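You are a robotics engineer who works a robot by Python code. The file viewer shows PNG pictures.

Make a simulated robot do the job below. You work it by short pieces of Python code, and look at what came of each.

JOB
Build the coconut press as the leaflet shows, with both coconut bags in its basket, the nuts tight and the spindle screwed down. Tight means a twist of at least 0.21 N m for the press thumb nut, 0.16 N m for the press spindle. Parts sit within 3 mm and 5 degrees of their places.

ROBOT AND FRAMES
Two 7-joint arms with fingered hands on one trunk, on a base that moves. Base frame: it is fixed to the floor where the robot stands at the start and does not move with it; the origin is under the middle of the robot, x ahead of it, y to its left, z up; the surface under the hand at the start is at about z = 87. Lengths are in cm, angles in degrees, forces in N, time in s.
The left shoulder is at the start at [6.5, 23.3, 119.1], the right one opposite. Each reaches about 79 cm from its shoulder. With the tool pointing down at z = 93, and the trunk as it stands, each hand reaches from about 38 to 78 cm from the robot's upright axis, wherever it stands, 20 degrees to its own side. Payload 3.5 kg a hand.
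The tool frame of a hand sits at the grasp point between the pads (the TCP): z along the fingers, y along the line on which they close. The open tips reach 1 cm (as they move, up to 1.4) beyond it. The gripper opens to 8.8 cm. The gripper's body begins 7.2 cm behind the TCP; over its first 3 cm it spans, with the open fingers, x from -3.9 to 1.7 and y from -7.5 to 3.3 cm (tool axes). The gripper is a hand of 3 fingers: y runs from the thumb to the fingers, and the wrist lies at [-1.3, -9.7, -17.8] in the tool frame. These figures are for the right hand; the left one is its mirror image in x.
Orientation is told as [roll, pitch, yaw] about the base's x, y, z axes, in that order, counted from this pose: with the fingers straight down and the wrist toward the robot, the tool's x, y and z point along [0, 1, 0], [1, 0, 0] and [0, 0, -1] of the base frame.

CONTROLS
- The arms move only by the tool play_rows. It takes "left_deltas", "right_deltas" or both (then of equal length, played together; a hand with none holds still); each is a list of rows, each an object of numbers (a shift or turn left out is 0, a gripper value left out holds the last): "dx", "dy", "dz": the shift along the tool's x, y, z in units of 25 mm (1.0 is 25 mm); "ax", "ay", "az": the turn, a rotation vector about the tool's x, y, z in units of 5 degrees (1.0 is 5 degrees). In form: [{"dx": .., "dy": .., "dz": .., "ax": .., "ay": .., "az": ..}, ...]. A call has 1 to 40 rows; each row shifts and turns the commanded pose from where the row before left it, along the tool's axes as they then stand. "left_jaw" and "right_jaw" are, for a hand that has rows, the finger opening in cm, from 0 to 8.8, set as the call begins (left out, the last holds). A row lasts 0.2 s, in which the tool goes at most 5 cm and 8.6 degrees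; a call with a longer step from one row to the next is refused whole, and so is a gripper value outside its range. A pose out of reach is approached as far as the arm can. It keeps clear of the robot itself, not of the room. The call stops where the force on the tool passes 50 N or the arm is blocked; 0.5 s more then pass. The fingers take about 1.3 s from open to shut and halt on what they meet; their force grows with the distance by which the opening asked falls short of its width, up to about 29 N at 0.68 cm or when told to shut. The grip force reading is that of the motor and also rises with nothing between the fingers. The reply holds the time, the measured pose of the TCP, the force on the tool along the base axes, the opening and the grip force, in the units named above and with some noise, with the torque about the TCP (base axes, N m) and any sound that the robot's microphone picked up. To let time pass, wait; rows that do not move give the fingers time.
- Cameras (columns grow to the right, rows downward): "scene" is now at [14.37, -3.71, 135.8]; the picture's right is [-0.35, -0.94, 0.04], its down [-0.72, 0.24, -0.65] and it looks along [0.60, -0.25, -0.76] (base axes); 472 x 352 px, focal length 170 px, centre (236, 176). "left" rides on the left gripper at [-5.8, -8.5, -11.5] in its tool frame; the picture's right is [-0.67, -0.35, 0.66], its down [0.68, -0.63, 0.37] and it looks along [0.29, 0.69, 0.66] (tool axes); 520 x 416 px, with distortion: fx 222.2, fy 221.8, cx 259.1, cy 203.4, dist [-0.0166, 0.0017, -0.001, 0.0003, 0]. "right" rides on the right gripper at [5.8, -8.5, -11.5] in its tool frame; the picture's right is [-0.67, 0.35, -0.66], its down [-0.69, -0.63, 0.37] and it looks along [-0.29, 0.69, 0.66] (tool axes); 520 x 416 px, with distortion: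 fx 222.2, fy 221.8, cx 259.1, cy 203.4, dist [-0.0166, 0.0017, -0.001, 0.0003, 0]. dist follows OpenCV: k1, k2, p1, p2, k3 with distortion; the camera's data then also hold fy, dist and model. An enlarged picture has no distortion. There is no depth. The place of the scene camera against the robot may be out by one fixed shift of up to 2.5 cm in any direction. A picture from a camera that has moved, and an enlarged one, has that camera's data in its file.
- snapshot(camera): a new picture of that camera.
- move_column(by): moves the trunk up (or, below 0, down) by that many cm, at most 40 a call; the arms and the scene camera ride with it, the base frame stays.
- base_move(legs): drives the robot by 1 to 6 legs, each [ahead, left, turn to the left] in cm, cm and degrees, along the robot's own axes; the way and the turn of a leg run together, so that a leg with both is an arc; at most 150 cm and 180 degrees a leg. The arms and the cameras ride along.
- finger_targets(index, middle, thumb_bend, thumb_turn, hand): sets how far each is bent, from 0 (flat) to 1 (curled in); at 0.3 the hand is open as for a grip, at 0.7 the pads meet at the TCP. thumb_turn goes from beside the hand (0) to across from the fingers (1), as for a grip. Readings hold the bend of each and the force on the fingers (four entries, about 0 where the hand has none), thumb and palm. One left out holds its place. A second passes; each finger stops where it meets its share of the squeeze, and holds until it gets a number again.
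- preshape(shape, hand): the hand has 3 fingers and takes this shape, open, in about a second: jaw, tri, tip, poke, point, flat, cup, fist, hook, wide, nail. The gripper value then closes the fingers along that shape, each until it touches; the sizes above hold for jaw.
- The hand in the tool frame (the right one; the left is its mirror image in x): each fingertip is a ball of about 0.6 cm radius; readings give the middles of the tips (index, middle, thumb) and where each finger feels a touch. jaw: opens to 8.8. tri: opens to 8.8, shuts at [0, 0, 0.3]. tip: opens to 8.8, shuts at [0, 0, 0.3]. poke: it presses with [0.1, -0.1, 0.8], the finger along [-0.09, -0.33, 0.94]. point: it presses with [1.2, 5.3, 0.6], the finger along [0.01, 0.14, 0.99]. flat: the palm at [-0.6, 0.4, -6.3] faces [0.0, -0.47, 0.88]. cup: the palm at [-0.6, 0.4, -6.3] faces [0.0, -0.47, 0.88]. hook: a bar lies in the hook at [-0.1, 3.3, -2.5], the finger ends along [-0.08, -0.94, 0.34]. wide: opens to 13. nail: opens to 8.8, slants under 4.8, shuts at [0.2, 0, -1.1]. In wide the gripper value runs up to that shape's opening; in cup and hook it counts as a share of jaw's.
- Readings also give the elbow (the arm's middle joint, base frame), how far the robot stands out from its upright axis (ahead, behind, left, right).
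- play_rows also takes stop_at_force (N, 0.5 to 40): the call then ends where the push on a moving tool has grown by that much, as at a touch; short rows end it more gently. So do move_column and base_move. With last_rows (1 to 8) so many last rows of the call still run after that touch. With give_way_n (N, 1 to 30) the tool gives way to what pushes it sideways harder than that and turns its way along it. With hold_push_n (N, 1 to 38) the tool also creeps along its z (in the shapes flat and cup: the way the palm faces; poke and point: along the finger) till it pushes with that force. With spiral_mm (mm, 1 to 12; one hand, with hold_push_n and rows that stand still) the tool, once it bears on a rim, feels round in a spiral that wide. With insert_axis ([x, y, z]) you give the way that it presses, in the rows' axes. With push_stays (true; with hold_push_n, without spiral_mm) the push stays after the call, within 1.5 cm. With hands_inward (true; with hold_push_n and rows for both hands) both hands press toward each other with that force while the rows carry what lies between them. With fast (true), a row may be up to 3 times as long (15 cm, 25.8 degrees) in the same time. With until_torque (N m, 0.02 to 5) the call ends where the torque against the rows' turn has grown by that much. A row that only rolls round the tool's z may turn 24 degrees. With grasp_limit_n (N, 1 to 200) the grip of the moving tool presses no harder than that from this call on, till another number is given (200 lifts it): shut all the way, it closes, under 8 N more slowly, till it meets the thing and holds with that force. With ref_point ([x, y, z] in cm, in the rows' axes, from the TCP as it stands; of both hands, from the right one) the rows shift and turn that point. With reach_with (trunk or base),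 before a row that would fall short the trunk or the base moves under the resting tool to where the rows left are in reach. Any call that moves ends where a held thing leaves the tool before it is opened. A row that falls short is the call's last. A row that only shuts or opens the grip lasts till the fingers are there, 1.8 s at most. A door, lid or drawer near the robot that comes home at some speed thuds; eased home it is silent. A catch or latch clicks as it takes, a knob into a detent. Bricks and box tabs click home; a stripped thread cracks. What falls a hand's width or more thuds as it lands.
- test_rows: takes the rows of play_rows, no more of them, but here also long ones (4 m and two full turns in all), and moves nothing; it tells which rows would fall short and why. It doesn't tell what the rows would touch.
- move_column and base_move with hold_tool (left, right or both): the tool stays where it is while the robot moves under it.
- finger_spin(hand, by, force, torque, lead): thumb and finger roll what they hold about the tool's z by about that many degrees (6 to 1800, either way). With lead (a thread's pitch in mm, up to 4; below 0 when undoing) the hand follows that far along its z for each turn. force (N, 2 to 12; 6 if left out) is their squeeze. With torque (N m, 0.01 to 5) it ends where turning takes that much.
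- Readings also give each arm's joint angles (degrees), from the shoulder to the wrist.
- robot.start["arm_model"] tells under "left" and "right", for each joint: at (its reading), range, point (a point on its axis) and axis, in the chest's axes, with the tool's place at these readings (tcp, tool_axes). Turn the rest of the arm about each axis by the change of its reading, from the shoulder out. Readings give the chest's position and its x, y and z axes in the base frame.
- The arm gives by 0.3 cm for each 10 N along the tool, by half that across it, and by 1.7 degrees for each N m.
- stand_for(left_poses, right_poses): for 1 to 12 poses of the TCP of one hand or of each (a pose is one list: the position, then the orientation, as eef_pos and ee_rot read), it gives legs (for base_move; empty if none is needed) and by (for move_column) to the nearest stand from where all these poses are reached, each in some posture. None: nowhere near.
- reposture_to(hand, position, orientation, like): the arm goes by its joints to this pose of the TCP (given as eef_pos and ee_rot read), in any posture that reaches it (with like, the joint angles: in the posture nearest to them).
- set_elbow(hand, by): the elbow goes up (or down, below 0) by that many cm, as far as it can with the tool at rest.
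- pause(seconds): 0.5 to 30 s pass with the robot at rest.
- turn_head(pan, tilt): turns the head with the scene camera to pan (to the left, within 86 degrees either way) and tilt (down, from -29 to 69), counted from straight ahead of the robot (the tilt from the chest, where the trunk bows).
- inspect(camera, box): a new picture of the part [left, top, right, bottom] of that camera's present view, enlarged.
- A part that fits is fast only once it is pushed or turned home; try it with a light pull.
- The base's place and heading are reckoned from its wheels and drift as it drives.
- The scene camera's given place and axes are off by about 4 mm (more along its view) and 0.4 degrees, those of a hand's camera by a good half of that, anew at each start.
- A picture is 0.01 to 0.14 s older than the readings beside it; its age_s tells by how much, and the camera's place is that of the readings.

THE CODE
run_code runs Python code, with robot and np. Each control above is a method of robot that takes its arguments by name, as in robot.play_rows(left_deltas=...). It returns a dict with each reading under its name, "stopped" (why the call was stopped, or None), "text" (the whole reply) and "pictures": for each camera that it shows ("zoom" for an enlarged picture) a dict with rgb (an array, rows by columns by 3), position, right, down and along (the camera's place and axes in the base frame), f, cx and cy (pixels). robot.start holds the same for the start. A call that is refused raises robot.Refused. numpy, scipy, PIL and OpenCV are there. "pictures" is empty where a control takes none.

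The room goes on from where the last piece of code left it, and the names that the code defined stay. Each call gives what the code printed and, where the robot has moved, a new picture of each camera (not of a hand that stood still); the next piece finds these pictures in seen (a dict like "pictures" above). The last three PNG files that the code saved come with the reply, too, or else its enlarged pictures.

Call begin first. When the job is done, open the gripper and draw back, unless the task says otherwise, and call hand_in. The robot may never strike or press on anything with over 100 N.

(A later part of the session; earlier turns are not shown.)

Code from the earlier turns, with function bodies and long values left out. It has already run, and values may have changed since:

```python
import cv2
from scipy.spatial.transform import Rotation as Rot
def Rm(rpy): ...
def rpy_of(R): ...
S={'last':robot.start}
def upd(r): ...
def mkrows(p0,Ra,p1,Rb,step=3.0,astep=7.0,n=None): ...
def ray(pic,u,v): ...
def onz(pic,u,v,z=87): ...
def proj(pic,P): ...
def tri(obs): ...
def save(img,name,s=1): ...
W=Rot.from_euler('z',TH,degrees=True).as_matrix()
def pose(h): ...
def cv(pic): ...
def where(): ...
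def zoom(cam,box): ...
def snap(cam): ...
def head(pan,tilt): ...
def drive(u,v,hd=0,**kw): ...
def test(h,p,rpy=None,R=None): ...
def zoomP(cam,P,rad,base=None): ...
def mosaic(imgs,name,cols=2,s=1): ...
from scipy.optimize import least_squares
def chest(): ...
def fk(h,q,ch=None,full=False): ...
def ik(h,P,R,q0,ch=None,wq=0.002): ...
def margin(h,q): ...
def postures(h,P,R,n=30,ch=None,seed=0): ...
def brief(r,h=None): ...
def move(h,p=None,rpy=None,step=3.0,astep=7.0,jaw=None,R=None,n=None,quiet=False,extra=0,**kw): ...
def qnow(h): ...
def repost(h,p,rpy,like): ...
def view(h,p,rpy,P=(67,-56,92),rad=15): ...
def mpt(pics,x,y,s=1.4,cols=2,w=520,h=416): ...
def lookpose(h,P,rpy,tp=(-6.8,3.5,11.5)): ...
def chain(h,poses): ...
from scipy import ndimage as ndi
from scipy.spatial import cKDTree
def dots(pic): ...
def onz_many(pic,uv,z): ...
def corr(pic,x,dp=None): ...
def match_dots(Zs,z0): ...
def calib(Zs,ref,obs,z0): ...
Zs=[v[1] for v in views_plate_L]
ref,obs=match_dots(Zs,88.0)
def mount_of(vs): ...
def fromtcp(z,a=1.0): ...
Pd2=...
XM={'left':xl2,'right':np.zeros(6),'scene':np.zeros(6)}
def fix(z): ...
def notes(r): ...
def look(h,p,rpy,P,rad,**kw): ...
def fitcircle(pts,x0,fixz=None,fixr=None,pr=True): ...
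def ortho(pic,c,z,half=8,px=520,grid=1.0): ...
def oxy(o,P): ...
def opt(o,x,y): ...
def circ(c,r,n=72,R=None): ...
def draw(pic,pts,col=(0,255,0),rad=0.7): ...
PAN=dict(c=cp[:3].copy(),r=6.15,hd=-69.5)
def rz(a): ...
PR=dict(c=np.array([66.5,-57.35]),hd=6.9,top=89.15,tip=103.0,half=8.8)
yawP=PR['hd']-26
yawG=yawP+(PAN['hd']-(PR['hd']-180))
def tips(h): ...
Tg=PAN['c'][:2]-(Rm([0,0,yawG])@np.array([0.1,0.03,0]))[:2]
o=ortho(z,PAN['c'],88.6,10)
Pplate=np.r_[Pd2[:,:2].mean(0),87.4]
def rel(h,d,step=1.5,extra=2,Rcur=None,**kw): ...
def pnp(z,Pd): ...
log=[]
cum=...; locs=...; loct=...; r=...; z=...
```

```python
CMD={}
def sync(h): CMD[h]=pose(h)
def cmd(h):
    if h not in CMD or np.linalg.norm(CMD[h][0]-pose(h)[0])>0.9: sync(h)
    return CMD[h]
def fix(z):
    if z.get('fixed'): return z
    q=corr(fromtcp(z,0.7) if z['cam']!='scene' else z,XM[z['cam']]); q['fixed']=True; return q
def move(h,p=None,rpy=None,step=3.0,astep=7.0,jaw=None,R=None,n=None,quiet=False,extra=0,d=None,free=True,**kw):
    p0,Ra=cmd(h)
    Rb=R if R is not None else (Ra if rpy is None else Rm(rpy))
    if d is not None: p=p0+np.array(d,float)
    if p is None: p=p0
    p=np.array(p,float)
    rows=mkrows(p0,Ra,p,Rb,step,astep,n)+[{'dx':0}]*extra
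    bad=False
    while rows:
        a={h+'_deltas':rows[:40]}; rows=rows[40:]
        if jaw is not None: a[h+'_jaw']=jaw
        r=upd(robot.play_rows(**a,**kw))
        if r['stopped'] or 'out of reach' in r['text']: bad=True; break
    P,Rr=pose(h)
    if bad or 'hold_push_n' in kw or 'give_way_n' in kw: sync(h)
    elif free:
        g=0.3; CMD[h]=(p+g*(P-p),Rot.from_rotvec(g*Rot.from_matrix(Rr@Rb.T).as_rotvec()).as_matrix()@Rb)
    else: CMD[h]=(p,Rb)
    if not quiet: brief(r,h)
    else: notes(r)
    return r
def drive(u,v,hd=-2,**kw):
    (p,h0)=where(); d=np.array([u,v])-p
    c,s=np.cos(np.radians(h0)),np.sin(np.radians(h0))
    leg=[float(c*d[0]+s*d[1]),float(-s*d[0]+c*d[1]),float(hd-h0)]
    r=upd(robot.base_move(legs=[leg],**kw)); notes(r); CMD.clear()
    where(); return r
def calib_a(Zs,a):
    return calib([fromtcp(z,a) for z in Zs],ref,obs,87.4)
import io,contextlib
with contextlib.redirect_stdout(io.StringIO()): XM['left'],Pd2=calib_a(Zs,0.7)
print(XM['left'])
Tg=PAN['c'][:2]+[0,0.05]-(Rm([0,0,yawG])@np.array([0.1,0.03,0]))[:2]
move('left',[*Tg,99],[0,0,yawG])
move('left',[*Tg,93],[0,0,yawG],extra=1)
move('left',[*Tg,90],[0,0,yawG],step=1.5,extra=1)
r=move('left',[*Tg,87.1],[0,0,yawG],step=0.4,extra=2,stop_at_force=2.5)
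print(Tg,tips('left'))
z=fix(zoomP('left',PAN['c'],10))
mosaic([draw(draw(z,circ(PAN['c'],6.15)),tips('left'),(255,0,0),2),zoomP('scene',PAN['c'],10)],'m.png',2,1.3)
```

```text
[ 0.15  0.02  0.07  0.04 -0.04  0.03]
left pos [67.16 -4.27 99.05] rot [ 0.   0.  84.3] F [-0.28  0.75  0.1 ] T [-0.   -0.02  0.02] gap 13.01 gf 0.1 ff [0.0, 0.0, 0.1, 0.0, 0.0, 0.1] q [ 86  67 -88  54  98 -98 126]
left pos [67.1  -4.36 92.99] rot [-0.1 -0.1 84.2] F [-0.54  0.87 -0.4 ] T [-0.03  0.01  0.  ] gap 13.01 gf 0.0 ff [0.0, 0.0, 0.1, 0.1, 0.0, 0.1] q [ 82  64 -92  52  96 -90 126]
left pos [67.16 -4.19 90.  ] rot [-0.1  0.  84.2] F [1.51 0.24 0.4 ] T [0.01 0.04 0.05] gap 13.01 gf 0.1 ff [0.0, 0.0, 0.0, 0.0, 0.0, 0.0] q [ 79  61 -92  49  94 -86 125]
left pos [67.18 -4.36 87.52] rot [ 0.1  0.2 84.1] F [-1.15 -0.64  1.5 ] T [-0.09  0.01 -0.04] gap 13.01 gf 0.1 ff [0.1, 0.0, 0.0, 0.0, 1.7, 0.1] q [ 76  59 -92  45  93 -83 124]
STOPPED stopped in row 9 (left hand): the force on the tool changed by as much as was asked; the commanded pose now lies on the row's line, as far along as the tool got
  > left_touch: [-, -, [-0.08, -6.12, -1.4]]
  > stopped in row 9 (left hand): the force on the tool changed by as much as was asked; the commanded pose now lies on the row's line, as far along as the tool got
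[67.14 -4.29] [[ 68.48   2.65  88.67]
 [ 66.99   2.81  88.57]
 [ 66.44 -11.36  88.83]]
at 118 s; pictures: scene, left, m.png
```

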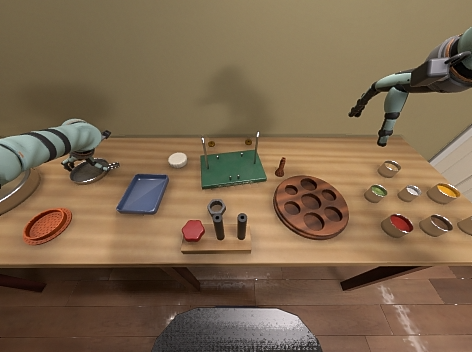

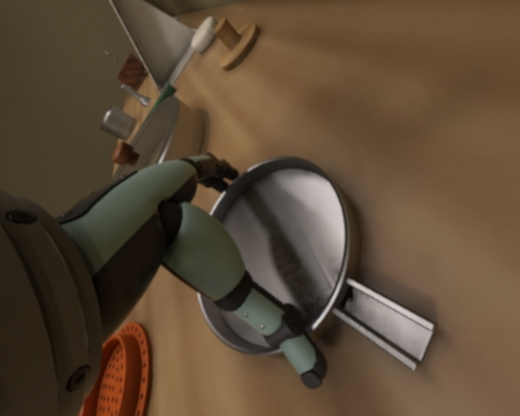

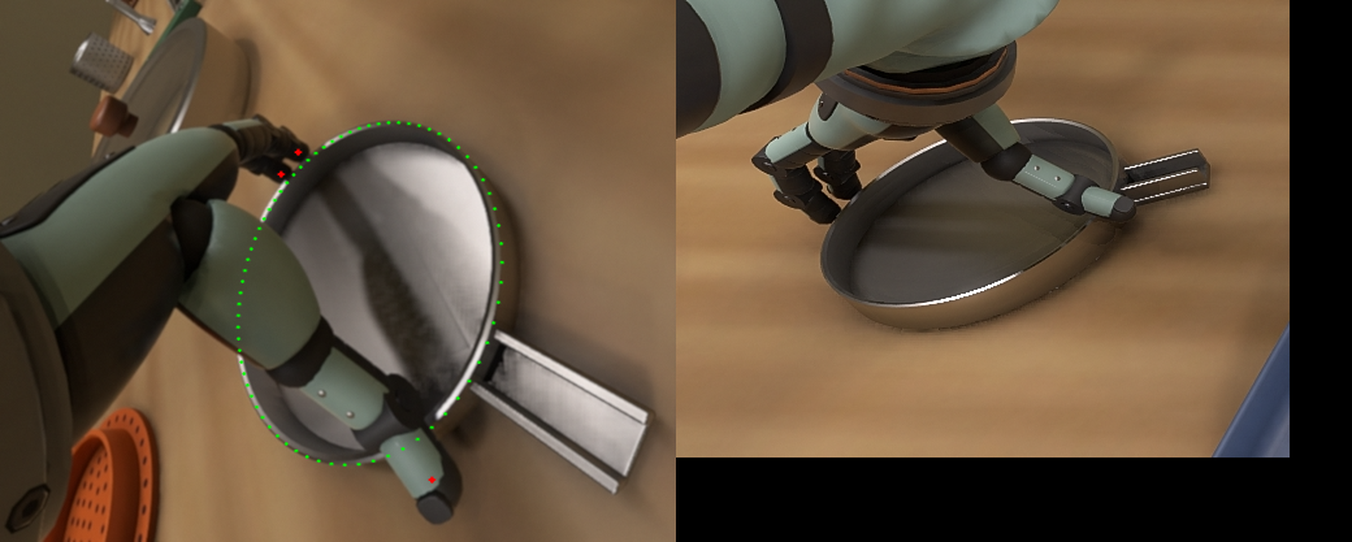

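```python
move('left',d=[0,0,3.5],step=1)
r=move('left',jaw=8.3,extra=6); print(r['left_fingertips'],r['left_bend'])
r=move('left',[*Tg,89.6],[0,0,yawG],step=1,extra=1,stop_at_force=2.5)
r=move('left',[*Tg,87.5],[0,0,yawG],step=0.25,extra=1,stop_at_force=2.5)
print(tips('left'))
z=fix(zoomP('left',PAN['c'],10))
mosaic([draw(draw(z,circ(PAN['c'],6.15)),tips('left'),(255,0,0),2),zoomP('scene',PAN['c'],10)],'m.png',2,1.3)
```

```text
left pos [67.1  -4.35 90.85] rot [ 0.2  0.  84.1] F [-0.52 -0.62  1.  ] T [-0.03  0.02  0.01] gap 13.0 gf 0.2 ff [0.1, 0.0, 0.0, 0.1, 0.0, 0.0] q [ 79  62 -91  50  94 -88 126]
left pos [67.1  -4.34 90.84] rot [ 0.1  0.  84.2] F [ 0.8  -0.13 -0.1 ] T [-0.01 -0.01 -0.01] gap 8.06 gf 0.1 ff [0.0, 0.0, 0.1, 0.1, 0.1, 0.0] q [ 79  62 -91  50  94 -88 126]
[[-0.51, 4.7, 0.22], [0.93, 4.76, 0.32], [0.02, -4.8, 0.19]] [0.32, 0.33, 0.33, 0.98]
left pos [67.09 -4.38 89.56] rot [ 0.1  0.  84.2] F [ 0.01 -1.17  0.2 ] T [-0.    0.01  0.  ] gap 8.06 gf 0.0 ff [0.0, 0.1, 0.1, 0.0, 0.0, 0.1] q [ 78  61 -91  49  93 -86 125]
left pos [67.24 -4.27 88.43] rot [ 0.1 -0.1 84.7] F [0.08 0.35 1.  ] T [ 0.04  0.   -0.01] gap 8.06 gf 0.0 ff [0.1, 0.6, 0.0, 0.0, 0.0, 0.1] q [ 77  59 -90  46  92 -85 125]
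STOPPED stopped in row 7 (left hand): the force on the tool changed by as much as was asked; the commanded pose now lies on the row's line, as far along as the tool got
  > left_touch: [-, [0.61, 4.88, 0.99], -]
  > stopped in row 7 (left hand): the force on the tool changed by as much as was asked; the commanded pose now lies on the row's line, as far along as the tool got
[[68.19  0.36 88.22]
 [66.76  0.56 88.12]
 [66.78 -9.05 88.23]]
at 126 s; pictures: scene, left, m.png
```

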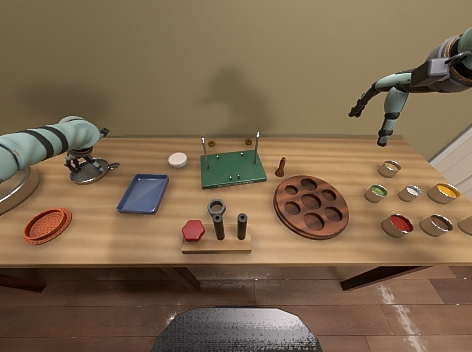

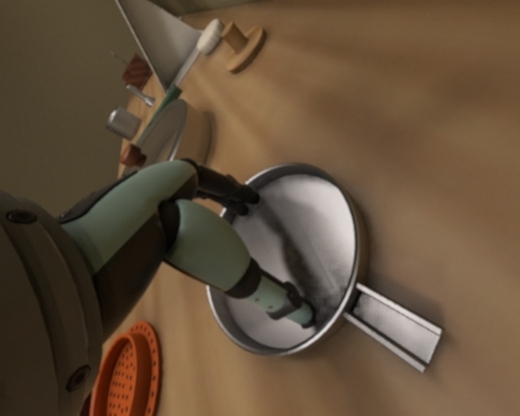

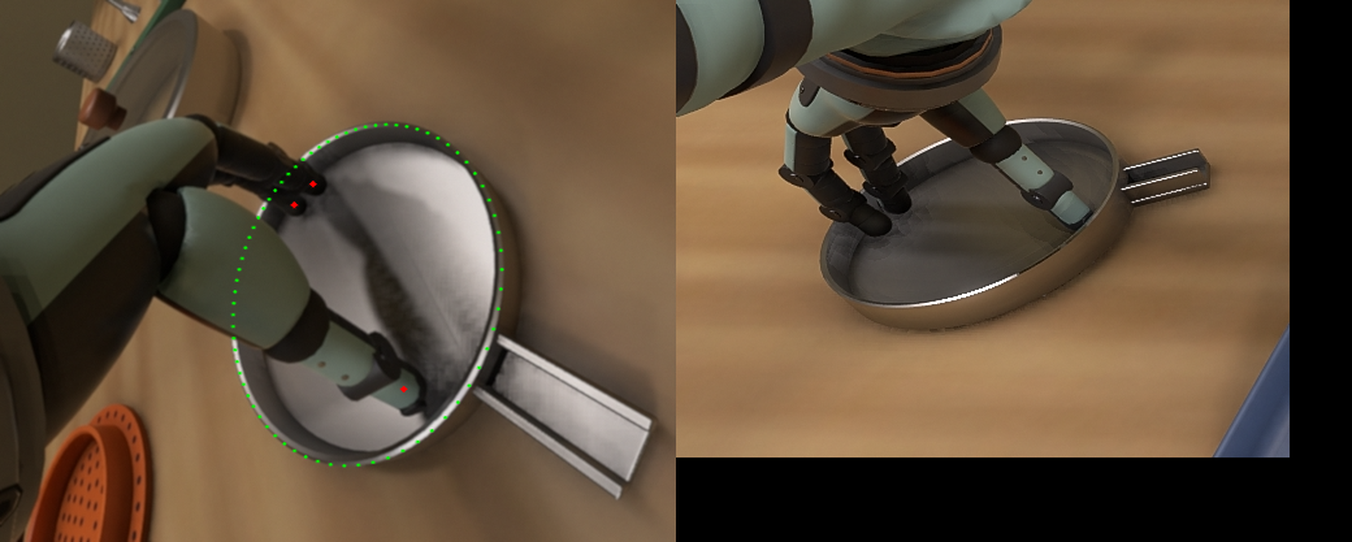

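```python
move('left',d=[0,0,0.08],quiet=True)
for g in (8.9,9.3,9.65):
    r=move('left',jaw=g,extra=4,free=False); print(r['left_fingertips'],r['left_bend'])
    if max(r['left_finger forces'])>5: break
mosaic([zoomP('left',PAN['c'],10),zoomP('scene',PAN['c'],10)],'m.png',2,1.2)
```

```text
left pos [67.21 -4.29 88.46] rot [ 0.1 -0.1 84.7] F [-0.4  -0.36 -0.9 ] T [ 0.02 -0.02 -0.01] gap 8.84 gf 0.1 ff [0.0, 0.1, 0.0, 0.0, 0.1, 0.1] q [ 77  60 -90  46  92 -85 125]
[[-0.49, 5.03, 0.21], [0.89, 5.03, 0.32], [-0.01, -5.08, 0.17]] [0.3, 0.3, 0.34, 0.98]
left pos [67.19 -4.31 88.48] rot [ 0.1 -0.1 84.7] F [-0.98  0.91  0.8 ] T [-0.02  0.   -0.01] gap 9.28 gf 0.0 ff [0.0, 2.3, 0.0, 0.0, 2.0, 0.1] q [ 77  60 -90  46  93 -85 125]
  > left_touch: [-, [0.89, 5.88, -0.16], [-0.29, -5.74, -0.21]]
[[-0.47, 4.92, 0.18], [0.92, 5.09, 0.17], [0.05, -5.23, 0.03]] [0.3, 0.29, 0.38, 0.99]
left pos [67.16 -4.25 88.46] rot [ 0.1 -0.1 84.7] F [-0.05 -0.44 -0.4 ] T [-0.03  0.01 -0.02] gap 4.97 gf 0.0 ff [0.0, 0.0, 0.0, 0.0, 0.0, 0.1] q [ 77  60 -90  46  92 -85 125]
[[-0.46, 3.59, 0.36], [0.88, 4.46, 0.14], [0.01, -2.86, 0.39]] [0.42, 0.35, 0.57, 1.0]
at 131 s; pictures: scene, left, m.png
```

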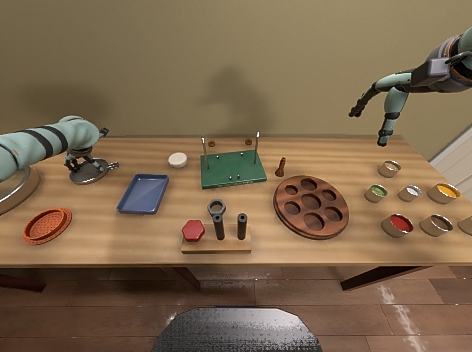

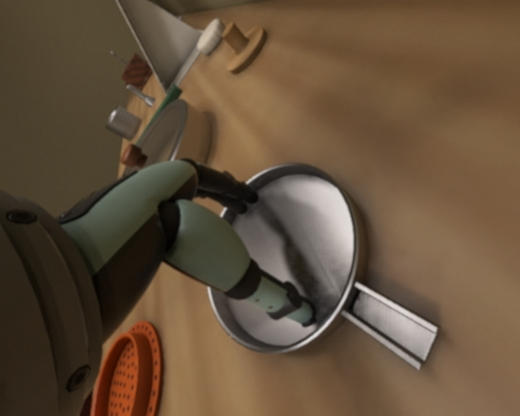

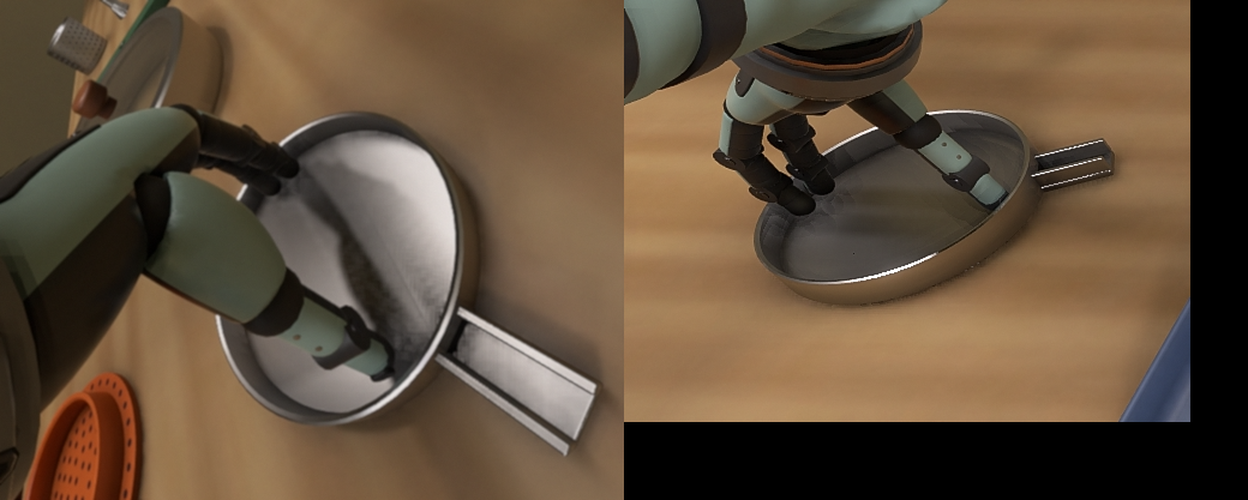

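```python
for i in range(4):
    r=upd(robot.pause(seconds=0.5)); print(r['left_finger_gap'],r['left_finger forces'],r['left_fingertips'],r['left_bend'],r.get('left_touch'))
print(r['text'][:600])
```

```text
10.3 [0.2, 2.7, 0.1, 0.0, 2.9, 0.1] [[-0.5, 5.38, 0.0], [0.93, 5.23, 0.09], [-0.11, -5.18, 0.05]] [0.28, 0.29, 0.38, 1.0] [None, [0.87, 5.95, -0.24], [-0.33, -5.77, -0.15]]
10.36 [0.0, 5.2, 0.0, 0.0, 4.9, 0.0] [[-0.5, 5.38, 0.0], [0.92, 5.21, 0.21], [0.04, -5.22, 0.07]] [0.28, 0.29, 0.22, 1.0] [None, [0.94, 5.96, -0.1], [-0.31, -5.82, -0.02]]
10.36 [0.0, 6.5, 0.0, 0.1, 6.7, 0.0] [[-0.5, 5.38, 0.0], [0.92, 5.21, 0.21], [-0.11, -5.21, -0.14]] [0.28, 0.29, 0.1, 1.0] [None, [0.89, 5.9, -0.26], [-0.4, -5.85, -0.38]]
10.44 [0.5, 7.3, 0.1, 0.1, 8.1, 0.0] [[-0.5, 5.38, 0.0], [0.92, 5.21, 0.21], [0.14, -5.25, -0.1]] [0.28, 0.29, 0.09, 1.0] [[-0.85, 5.9, -0.16], [1.0, 5.88, -0.12], [-0.27, -5.99, 0.2]]
time: 133.1
left_eef_pos: [61.38, -27.37, 88.48]
left_ee_rot: [0.2, -0.2, 64.2]
left_ft_force: [-0.4, 0.8, 0.8]
left_mean force: [0.41, 0.22, 0.19]
left_ft_torque: [0.14, -0.06, 0.01]
left_finger_gap: 10.44
left_finger_force: 0.1
left_shape: wide
left_bend: [0.28, 0.29, 0.09, 1.0]
left_finger forces: [0.5, 7.3, 0.1, 0.1, 8.1, 0.0]
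left_fingertips: [[-0.5, 5.38, 0.0], [0.92, 5.21, 0.21], [0.14, -5.25, -0.1]]
left_touch: [[-0.85, 5.9, -0.16], [1.0, 5.88, -0.12], [-0.27, -5.99, 0.2]]
left_joint angles: [76.9, 59.5, -90.4, 46.3, 92.3, -85.3, 124.9]
left_elbow: [29.77, -27.91, 115.74]
right_eef_pos
at 133 s; pictures: scene, left
```

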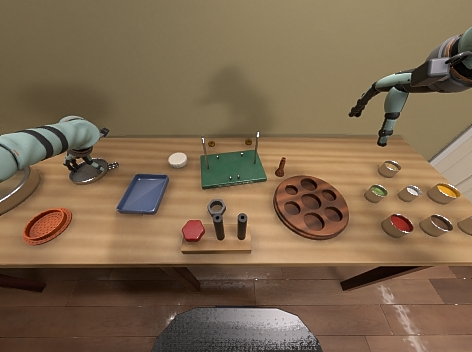

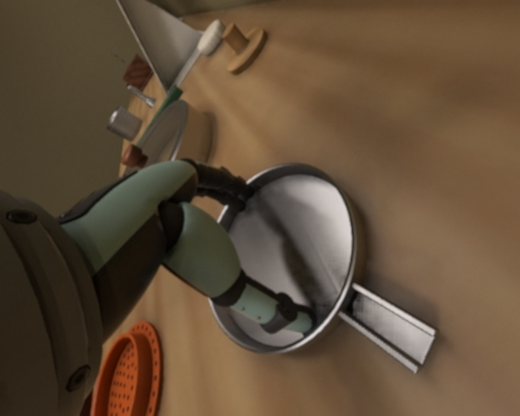

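```python
r=move('left',jaw=6.0,extra=8,free=False); print(r['left_fingertips'],r['left_bend'])
r=upd(robot.pause(seconds=1.0)); brief(r,'left'); print(r['left_fingertips'],r['left_bend'])
mosaic([zoomP('left',PAN['c'],10),zoomP('scene',PAN['c'],10)],'m.png',2,1.0)
```

```text
left pos [67.04 -4.1  88.52] rot [ 0.2 -0.2 84.7] F [0.13 0.8  0.8 ] T [0.18 0.   0.  ] gap 10.45 gf 0.1 ff [0.1, 8.2, 0.0, 0.0, 8.4, 0.1] q [ 77  60 -90  46  92 -85 125]
  > left_touch: [-, [1.0, 6.01, -0.17], [-0.29, -5.69, -0.17]]
[[-0.5, 5.38, 0.0], [0.87, 5.41, 0.15], [-0.12, -5.09, -0.06]] [0.28, 0.28, 0.09, 1.0]
left pos [67.18 -4.38 88.5 ] rot [ 0.2 -0.3 84.7] F [-1.24 -0.68  1.3 ] T [ 0.21 -0.02  0.03] gap 10.33 gf 0.0 ff [0.1, 7.8, 0.0, 0.0, 6.9, 0.0] q [ 77  60 -90  46  92 -86 125]
  > left_touch: [-, [0.97, 6.06, -0.11], [-0.45, -5.7, -0.27]]
[[-0.5, 5.38, 0.0], [0.91, 5.38, 0.28], [-0.15, -4.95, -0.04]] [0.28, 0.27, 0.09, 1.0]
at 141 s; pictures: scene, m.png
```

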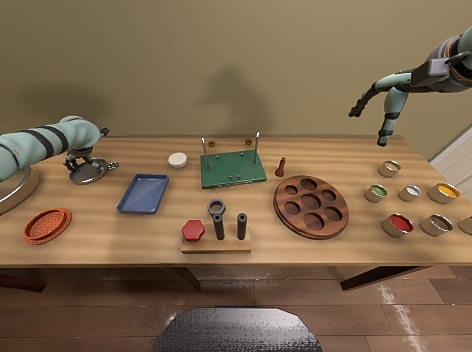

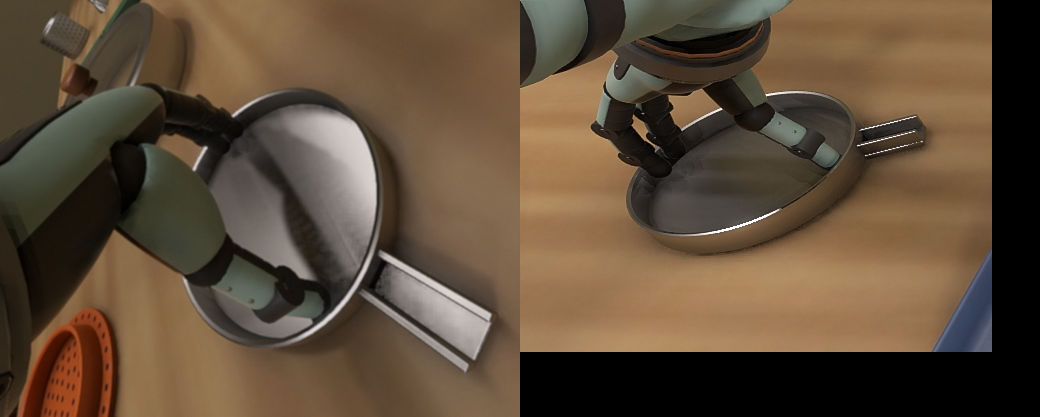

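```python
r=upd(robot.finger_targets(index=0.45,middle=0.45,thumb_bend=0.45,hand='left')); brief(r,'left'); print(r['left_fingertips'],r['left_bend'])
r=upd(robot.pause(seconds=1.0)); brief(r,'left'); print(r['left_fingertips'],r['left_bend'])
mosaic([zoomP('left',PAN['c'],10),zoomP('scene',PAN['c'],10)],'m.png',2,1.0)
```

```text
left pos [67.01 -4.15 88.52] rot [ 0.1  0.1 84.7] F [0.52 0.62 0.1 ] T [-0.01 -0.03  0.  ] gap 7.54 gf 0.3 ff [0.0, 0.0, 0.1, 0.0, 0.6, 0.1] q [ 77  60 -90  46  92 -85 125]
  > left_touch: [-, -, [-0.95, -6.29, 0.31]]
[[-0.52, 3.4, 0.37], [0.93, 3.81, 0.33], [-0.51, -5.61, -0.16]] [0.45, 0.41, 0.18, 0.97]
left pos [67.01 -4.14 88.52] rot [ 0.1  0.1 84.7] F [ 0.52  1.47 -0.6 ] T [ 0.   -0.01  0.02] gap 7.67 gf 0.1 ff [0.1, 0.1, 0.0, 0.1, 0.7, 0.0] q [ 77  60 -90  46  92 -85 125]
  > left_touch: [-, -, [-0.46, -6.49, 0.21]]
[[-0.52, 3.4, 0.37], [0.93, 3.81, 0.33], [-0.23, -5.83, -0.21]] [0.45, 0.41, 0.11, 0.99]
at 144 s; pictures: scene, left, m.png
```

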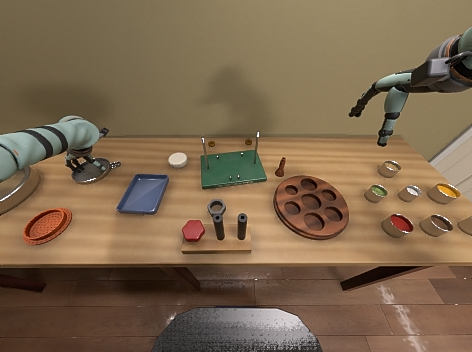

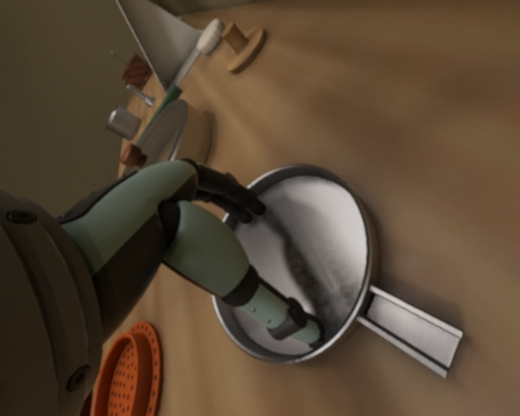

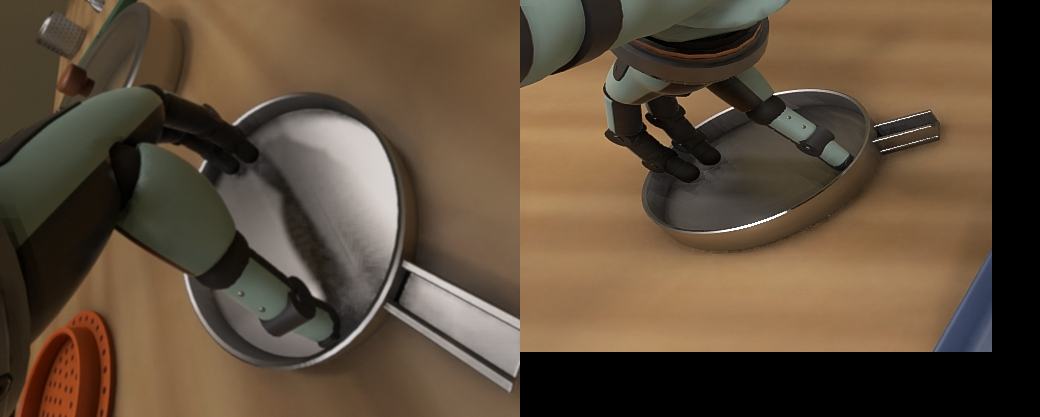

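```python
sync('left')
move('left',d=[0.1,1.0,0.3],step=0.7,extra=1)
move('left',d=[0,0,6],step=1.5)
r=upd(robot.preshape(shape='jaw',hand='left')); print(r['left_fingertips'],r['left_bend'])
def edge_circle(pics,x0,win=0.25,fixz=None,fixr=None,sign=0,n=90,iters=3,thr=4,mask=None,pr=True,chan=None):
    """fit a level circle to the strongest edges near it"""
    x=np.array(x0,float)
    for it in range(iters):
        pts=[]
        for pic in pics:
            im=pic['rgb'].astype(np.float32) if chan is None else chan(pic['rgb'].astype(np.float32))[...,None]
            im=cv2.GaussianBlur(im,(0,0),0.8).reshape(im.shape)
            a=np.linspace(0,2*np.pi,n,endpoint=False); rr=np.linspace(-win,win,41)*(1 if it==0 else 0.6)
            for t in a:
                if mask is not None and not mask(pic,np.degrees(t),x): continue
                P=x[:3]+np.outer(x[3]+rr,[np.cos(t),np.sin(t),0]); uv=proj(pic,P)
                if uv.min()<2 or uv[:,0].max()>im.shape[1]-3 or uv[:,1].max()>im.shape[0]-3: continue
                L=np.linalg.norm(uv[-1]-uv[0])/40
                v=np.stack([ndi.map_coordinates(im[...,c],[uv[:,1],uv[:,0]],order=1) for c in range(im.shape[2])],-1)
                g=np.gradient(v,axis=0)/L; g=np.linalg.norm(g,axis=1) if sign==0 else sign*g.sum(1)
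                k=int(np.argmax(g))
                if g[k]>thr and 0<k<40: pts.append((pic,*uv[k]))
        x=fitcircle(pts,x,fixz,fixr,pr=False)
    if pr:
        res=np.array([np.linalg.norm(onz(*p,x[2])[:2]-x[:2])-x[3] for p in pts]); print('edge circle',x,'n',len(pts),'med',round(float(np.median(abs(res))),3))
    return x
Ppan=np.array([67.0,-5.0,88.8])
Zp=[look('left',lookpose('left',Ppan,o,tp),o,Ppan,9.5) for o,tp in [([0,0,80],(-6,0,11)),([0,0,20],(-6,3,11))]]
mosaic([draw(ortho(z,Ppan,88.85,10.4),circ(Ppan,6.15)) for z in Zp],'m.png',2,1.4)
```

```text
left pos [67.32 -3.3  88.73] rot [ 0.2  0.1 84.7] F [ 0.18  1.24 -0.6 ] T [0.01 0.03 0.02] gap 7.92 gf 0.1 ff [0.1, 0.0, 0.0, 0.0, 0.0, 0.1] q [ 77  59 -90  44  92 -84 122]
left pos [67.31 -3.36 94.85] rot [ 0.1  0.  84.7] F [-0.82 -0.09  0.9 ] T [-0.01  0.02  0.02] gap 7.92 gf 0.0 ff [0.0, 0.0, 0.0, 0.0, 0.1, 0.1] q [ 82  64 -88  50  95 -93 124]
[[-0.5, 4.89, 0.22], [0.93, 4.94, 0.23], [0.06, -5.04, 0.11]] [0.31, 0.3, 0.3, 0.97]
at 150 s; pictures: scene, left, m.png
```

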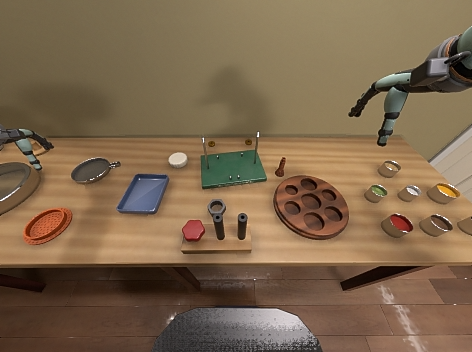

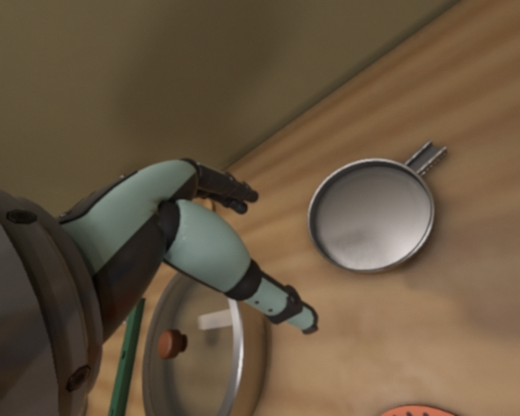

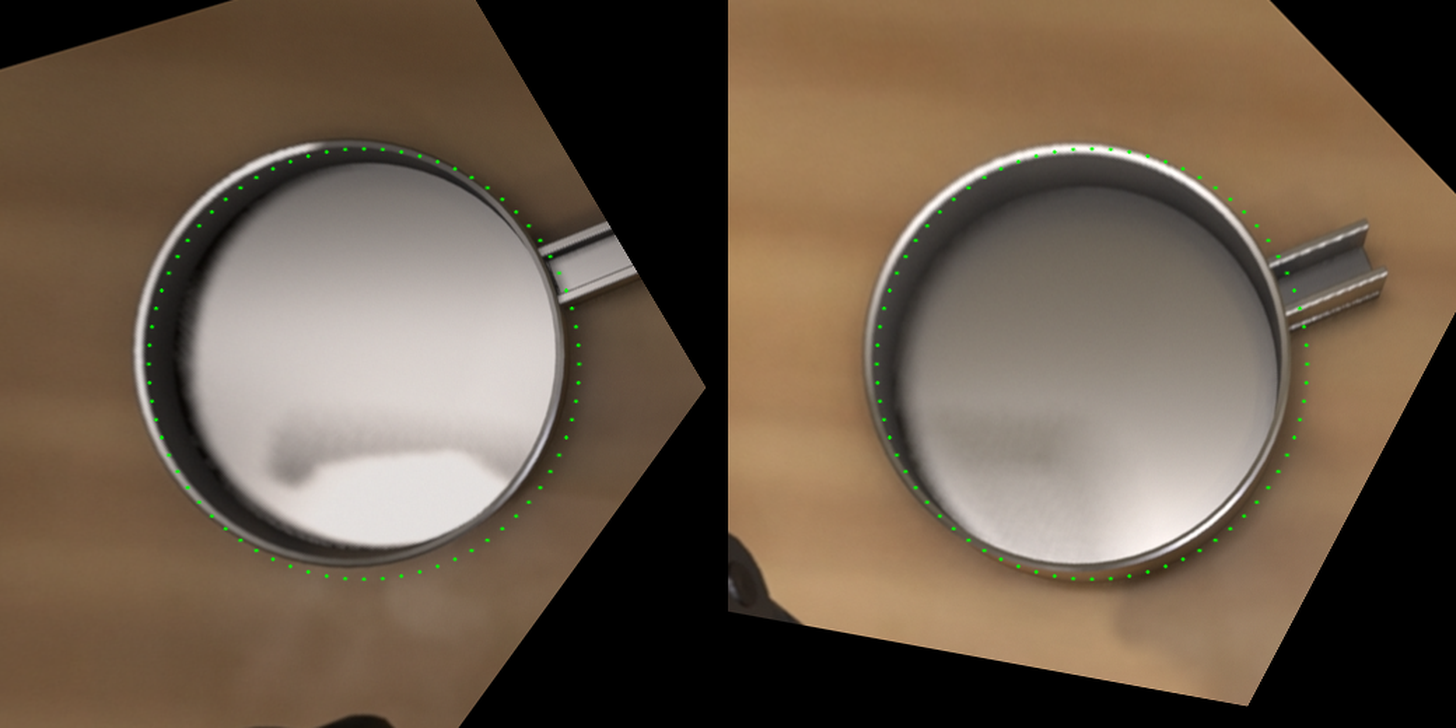

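```python
PAN['c']=np.array([67.27,-4.57,88.85]); PAN['r']=6.13
sp=[onz(*mpt(Zp,0,0),88)]*0
o1=ortho(Zp[1],Ppan,88.85,10.4)
def reproj(o,pic,x,y,z,s=1.4):
    P=opt(o,(x+.5)/s-.5,(y+.5)/s-.5); u,v=proj(pic,P)[0]; return onz(pic,u,v,z)
a=reproj(o1,Zp[1],1367-728,222,88.25); b=reproj(o1,Zp[1],1387-728,272,88.25); m=(a+b)/2-[67.2,-4.57,0]
print(a,b,np.degrees(np.arctan2(m[1],m[0])),np.hypot(*m[:2]))
PAN['hd']=-69.0
phi=-15; yawG=PAN['hd']+180+phi; yawP=PR['hd']+phi
def u2(a): return np.array([np.cos(np.radians(a)),np.sin(np.radians(a)),0])
Tg=PAN['c']+6.0*u2(yawG)-Rm([0,5,yawG])@np.array([0.1,0,0.3]); print(Tg,yawG,yawP)
chain('left',[([*Tg[:2],95],[0,5,yawG]),([*Tg[:2],88.5],[0,5,yawG]),([*Tg[:2],108],[0,5,yawG]),([66,-35,110],[0,5,30]),([72.4,-58.2,108],[0,5,yawP]),([72.4,-58.2,90.5],[0,5,yawP])])
move('left',[*Tg[:2],96],[0,5,yawG],jaw=2.6)
r=move('left',[*Tg[:2],90.5],step=1.5,extra=1); print(r['left_fingertips'])
r=move('left',[*Tg[:2],88.2],step=0.25,extra=1,stop_at_force=2.5)
print(tips('left'))
mosaic([zoomP('left',Tg,7),zoomP('scene',Tg,7)],'m.png',2,1.2)
```

```text
[ 71.45 -12.98  88.25] [ 69.98 -13.57  88.25] -68.00010987128002 9.38735124651537
[66.74  1.43 89.15] 96.0 -8.1
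[66.74  1.43 95.  ] [0, 5, 96.0] [ 81.  51. -85.  12. 102. -90. 107.] 0.31 10
[66.74  1.43 88.5 ] [0, 5, 96.0] [ 75.  48. -86.  11. 100. -81. 108.] 0.9 9
[ 66.74   1.43 108.  ] [0, 5, 96.0] [  94.   54.  -84.   11.  102. -104.  106.] 0.51 9
[ 66 -35 110] [0, 5, 30] [ 101.   62.  -79.   89.  106. -105.  114.] 0.01 55
[ 72.4 -58.2 108. ] [0, 5, -8.1] [103.  23. -73.  48.  99. -85.  67.] 0.01 46
[ 72.4 -58.2  90.5] [0, 5, -8.1] [ 89.  18. -81.  45.  84. -65.  66.] 0.0 41
left pos [66.58  1.31 96.03] rot [ 0.   4.9 96. ] F [-0.38 -0.99 -1.6 ] T [-0.02 -0.01 -0.03] gap 2.44 gf 0.1 ff [0.0, 0.0, 0.0, 0.0, 0.0, 0.0] q [ 82  52 -87  12 104 -92 107]
left pos [66.59  1.24 95.37] rot [ 0.1  4.7 96. ] F [ 0.29 -1.07  0.2 ] T [-0.02 -0.01  0.03] gap 2.44 gf 0.0 ff [0.0, 0.0, 0.1, 0.0, 0.0, 0.0] q [ 82  51 -87  12 104 -91 108]
  > left hand out of reach, approached as far as the arm can: row 1 (row 1: the arm is stretched; short by 0.7 cm and 0.0 degrees)
[[-0.45, 1.89, 0.44], [0.92, 1.81, 0.34], [0.01, -1.88, 0.27]]
left pos [66.29  1.42 93.57] rot [ 0.   4.7 95.9] F [-0.45 -0.81 -0.1 ] T [-0.01  0.04 -0.02] gap 2.44 gf 0.1 ff [0.0, 0.0, 0.0, 0.1, 0.0, 0.0] q [ 80  51 -88  12 104 -89 108]
  > left hand out of reach, approached as far as the arm can: row 8 (row 8: the arm is stretched; short by 0.4 cm and 0.0 degrees)
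[[66.55  3.3  92.98]
 [65.19  3.09 93.08]
 [66.48 -0.47 93.45]]
at 156 s; pictures: scene, left, m.png
```

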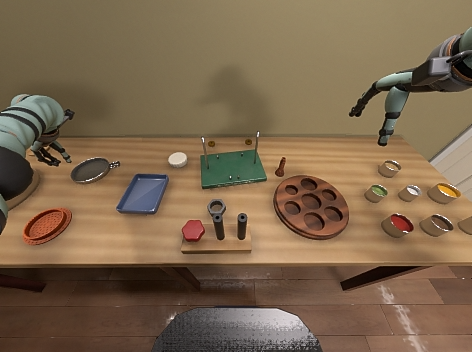

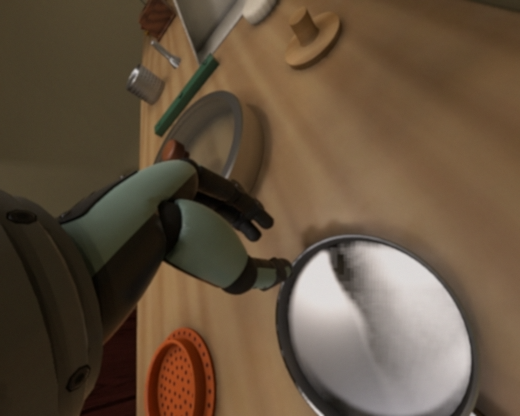

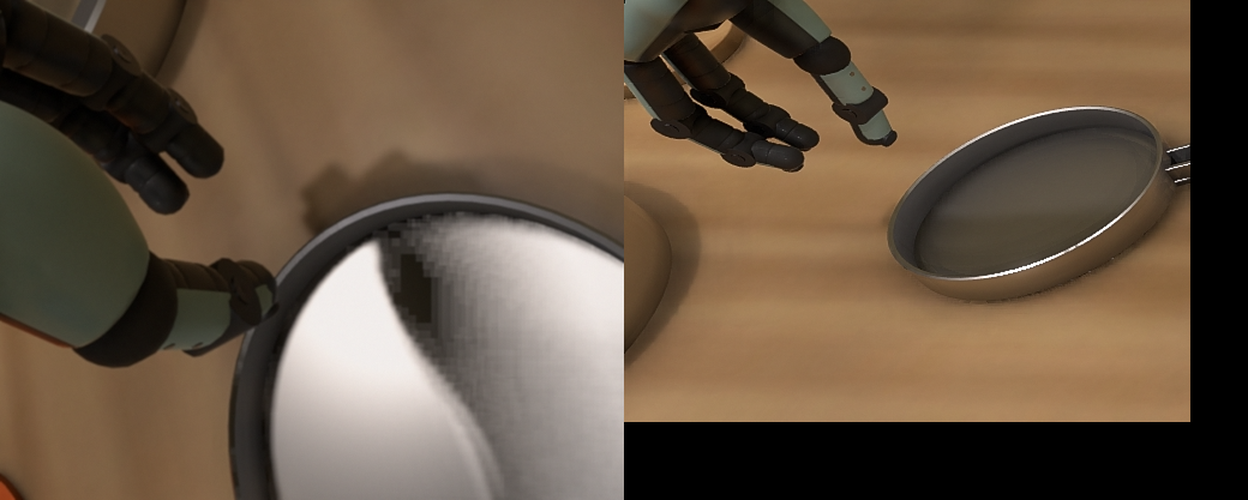

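```python
move('left',[65,-1,98],quiet=True)
r=upd(robot.move_column(by=-8,hold_tool='both')); brief(r); where(); print(chest()[0],r['chest axes'],r['stands out']); CMD.clear()
chain('left',[([*Tg[:2],95],[0,5,yawG]),([*Tg[:2],88.5],[0,5,yawG]),([*Tg[:2],108],[0,5,yawG]),([66,-35,110],[0,5,30]),([72.4,-58.2,108],[0,5,yawP]),([72.4,-58.2,90.5],[0,5,yawP])])
```

```text
left pos [64.85 -1.21 98.02] rot [-0.   4.7 96. ] F [-0.78  0.67 -0.5 ] T [-0.    0.01 -0.01] gap 2.44 gf 0.0 ff [0.0, 0.0, 0.0, 0.0, 0.0, 0.0] q [  94   79  -79   59  109 -118  136]
right pos [ 50.06 -84.19 116.09] rot [ 0.3 -0.1  0.3] F [-0.97 -0.26 -0.1 ] T [0.02 0.01 0.02] gap 8.8 gf 0.0 ff [0.0, 0.1, 0.0, 0.0, 0.1, 0.1] q [ 123   95  -69  119  130 -104   85]
robot [  6.45 -57.1 ] -2.1000000000000014 chest z 109.09 travel [-17.0, 28.5]
[  9.79 -57.19 109.09] [[0.9019, -0.3761, -0.2124], [0.3848, 0.923, -0.0004], [0.1962, -0.0814, 0.9772]] [65.7, 26.5, 63.2, 55.7]
[66.74  1.43 95.  ] [0, 5, 96.0] [  91.   72.  -79.   43.  104. -108.  124.] 0.0 41
[66.74  1.43 88.5 ] [0, 5, 96.0] [  85.   70.  -80.   44.  101. -100.  124.] 0.0 42
[ 66.74   1.43 108.  ] [0, 5, 96.0] [ 108.   63.  -79.   19.  102. -119.  111.] 0.02 17
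[ 66 -35 110] [0, 5, 30] [ 114.   67.  -75.   90.  119. -119.  118.] 0.01 45
[ 72.4 -58.2 108. ] [0, 5, -8.1] [115.  30. -69.  54. 106. -98.  74.] 0.01 52
[ 72.4 -58.2  90.5] [0, 5, -8.1] [ 99.  29. -75.  65.  88. -81.  78.] 0.0 52
at 158 s; pictures: scene, left
```

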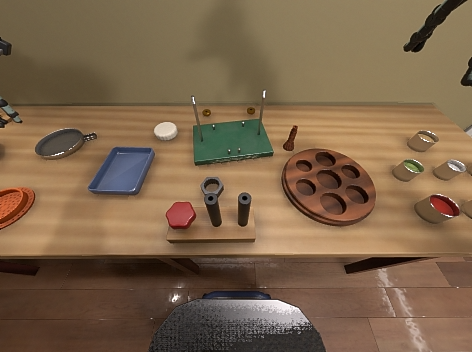

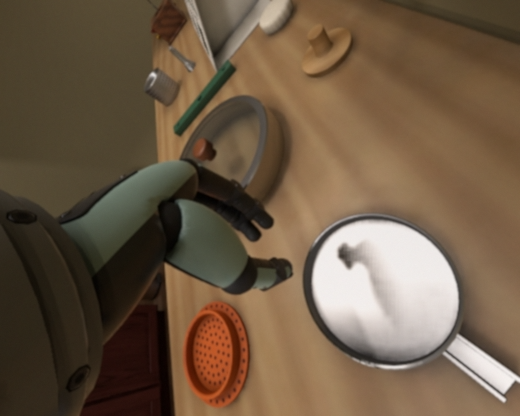

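```python
move('left',[*Tg[:2],94],[0,5,yawG],quiet=True)
r=move('left',[*Tg[:2],90.5],[0,5,yawG],step=1.5,extra=1)
r=move('left',[*Tg[:2],88.2],step=0.25,extra=1,stop_at_force=2.5)
print(tips('left'),W@np.array(r['left_elbow']))
mosaic([zoomP('left',Tg,7),zoomP('scene',Tg,7)],'m.png',2,1.2)
```

```text
left pos [66.77  1.53 90.41] rot [ 0.  5. 96.] F [-1.01 -0.16 -0.2 ] T [ 0.01 -0.01  0.06] gap 2.44 gf 0.0 ff [0.0, 0.0, 0.0, 0.0, 0.1, 0.0] q [  86   72  -78   45  101 -103  125]
left pos [66.91  1.5  88.3 ] rot [-0.1  5.  96.1] F [-0.22  0.02  0.3 ] T [-0.03 -0.01  0.03] gap 2.42 gf 0.0 ff [0.1, 0.1, 0.0, 0.0, 0.4, 0.0] q [  83   70  -78   44  100 -100  124]
  > left_touch: [-, -, [-0.34, -2.22, 1.04]]
[[67.16  3.38 87.7 ]
 [65.81  3.16 87.8 ]
 [67.1  -0.39 88.19]] [ 37.97 -12.86 110.36]
at 164 s; pictures: scene, left, m.png
```

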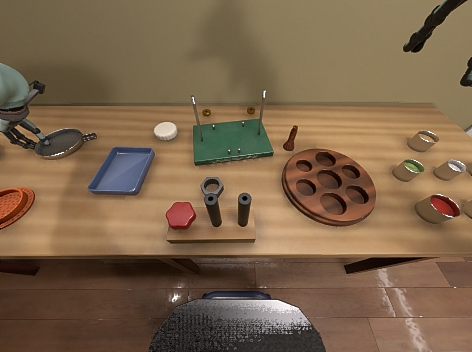

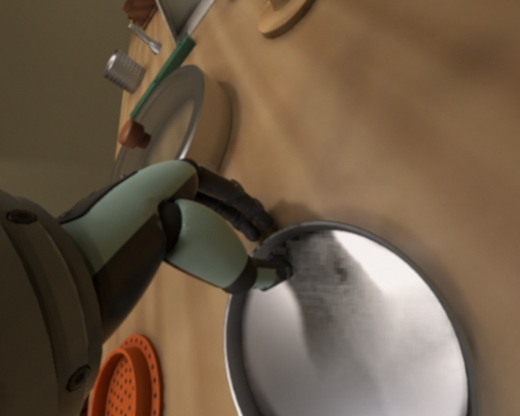

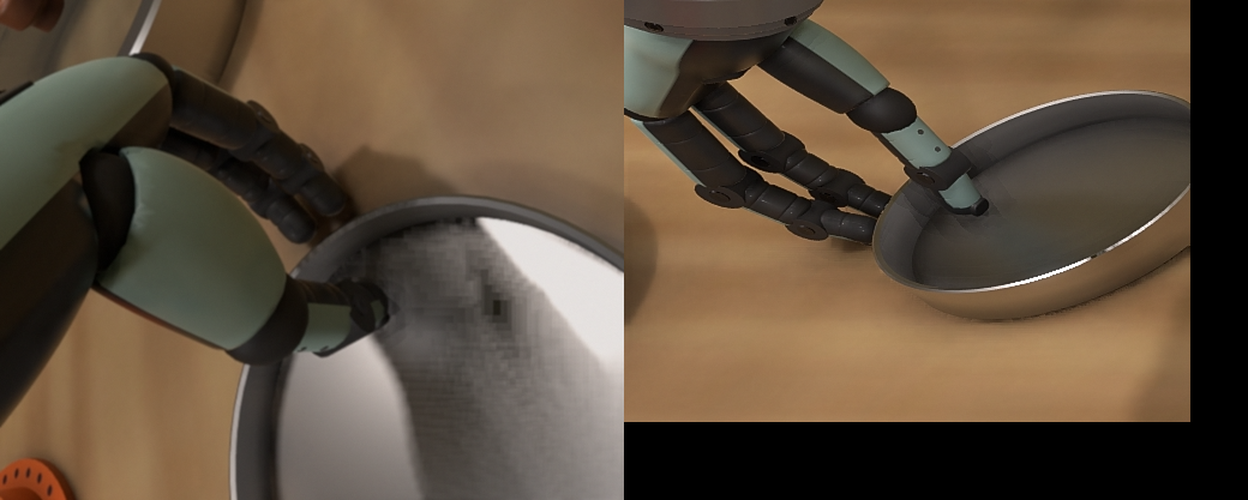

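```python
move('left',d=[0,0,0.2],quiet=True)
r=move('left',jaw=0,extra=8,free=False); print(r['left_fingertips'])
r=move('left',d=[0,0,2.5],step=0.5,extra=4); print(r['left_fingertips'],r['left_mean force'] if 'left_mean force' in r else '')
Pc=PAN['c']+[0,0,2]
za=fix(zoomP('left',Pc,10)); zs=zoomP('scene',Pc,10)
mosaic([za,zs],'m.png',2,1.3)
```

```text
left pos [66.95  1.6  88.39] rot [-0.1  4.9 96.1] F [-0.15  0.69  0.3 ] T [ 0.04 -0.03  0.05] gap 0.0 gf 29.4 ff [20.0, 8.0, 0.1, 0.1, 27.1, 0.0] q [  84   70  -78   44  100 -101  125]
  > left_touch: [[-0.48, 0.04, 0.42], [0.89, 0.04, 0.23], [-0.03, -0.16, 0.2]]
[[-0.64, 0.3, 0.49], [0.99, 0.4, 0.31], [0.14, -0.63, 0.27]]
left pos [66.73  1.54 90.8 ] rot [ 0.1  5.1 96.1] F [-0.47  0.68 -1.8 ] T [ 0.16 -0.02 -0.01] gap 0.0 gf 29.1 ff [21.4, 10.0, 0.0, 0.1, 30.8, 0.1] q [  86   72  -77   45  101 -104  125]
  > left_touch: [[-0.51, -0.11, 0.37], [0.87, 0.13, 0.28], [0.01, -0.37, -0.01]]
[[-0.58, 0.08, 0.31], [0.99, 0.4, 0.31], [0.14, -0.63, 0.27]] [-0.05, -0.19, -2.33]
at 169 s; pictures: scene, left, m.png
```

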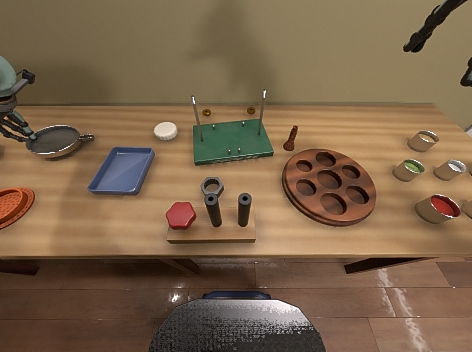

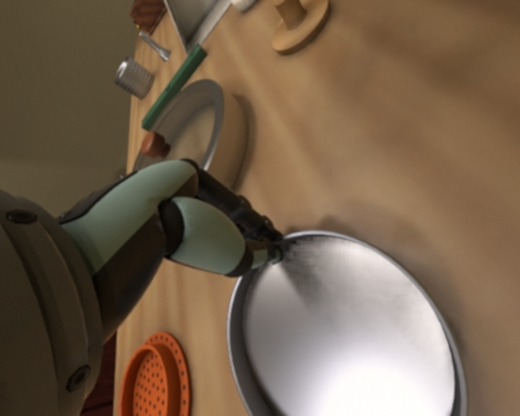

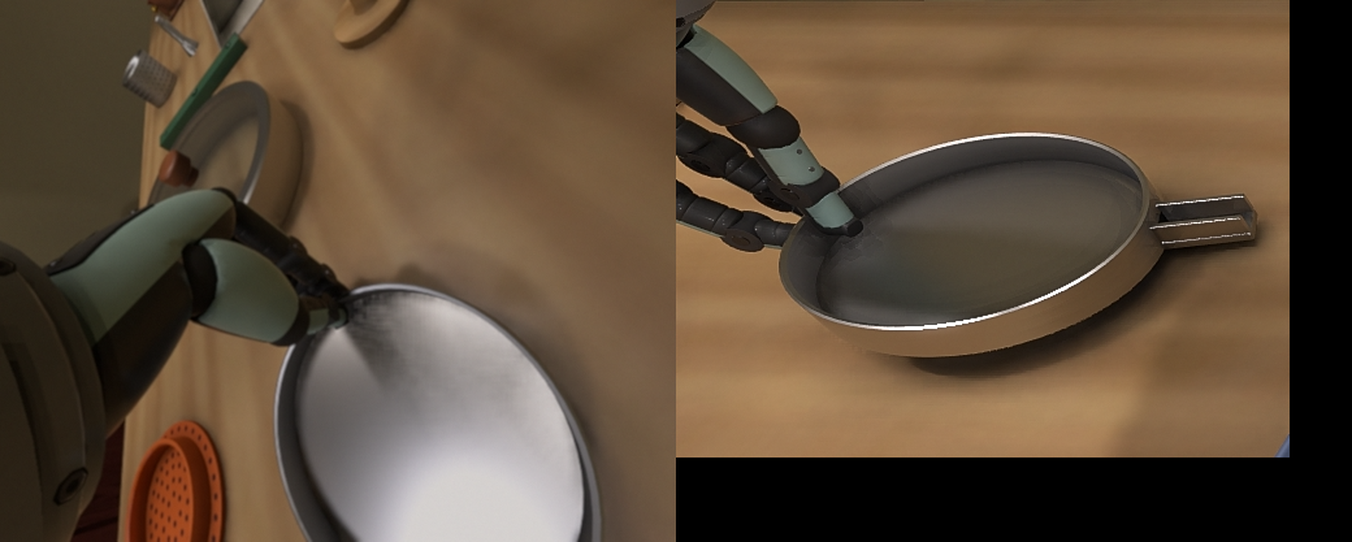

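```python
r=move('left',d=[0,0,2.5],step=0.5,extra=4); print(r['left_fingertips'],r['left_mean force'])
Pc=PAN['c']+[0,0,3.5]
za=fix(zoomP('left',Pc,10)); zs=zoomP('scene',Pc,10)
r=upd(robot.pause(seconds=4)); brief(r,'left'); print(r['left_mean force'])
zb=fix(zoomP('left',Pc,10)); zs2=zoomP('scene',Pc,10)
mosaic([za,zs,zb,zs2],'m.png',2,1.2)
```

```text
left pos [66.85  1.57 93.43] rot [ 0.1  5.1 96.1] F [ 0.27  0.42 -2.7 ] T [ 0.13 -0.04 -0.01] gap 0.0 gf 29.0 ff [19.7, 12.4, 0.0, 0.0, 31.4, 0.0] q [  88   72  -76   44  102 -108  125]
  > left_touch: [[-0.44, -0.07, 0.41], [0.68, 0.12, 0.48], [0.08, -0.3, 0.01]]
[[-0.49, 0.15, 0.3], [0.51, 0.42, 0.29], [0.18, -0.63, 0.22]] [-0.01, -0.04, -2.03]
left pos [66.84  1.58 93.43] rot [ 0.1  5.1 96.1] F [-0.18 -0.39 -3.1 ] T [ 0.17  0.01 -0.01] gap 0.0 gf 28.8 ff [21.6, 8.4, 0.0, 0.0, 30.3, 0.1] q [  88   72  -76   44  102 -108  125]
  > left_touch: [[-0.51, 0.04, 0.36], [1.08, -0.02, 0.43], [0.04, -0.38, 0.04]]
[-0.06, 0.02, -2.44]
at 175 s; pictures: scene, left, m.png
```

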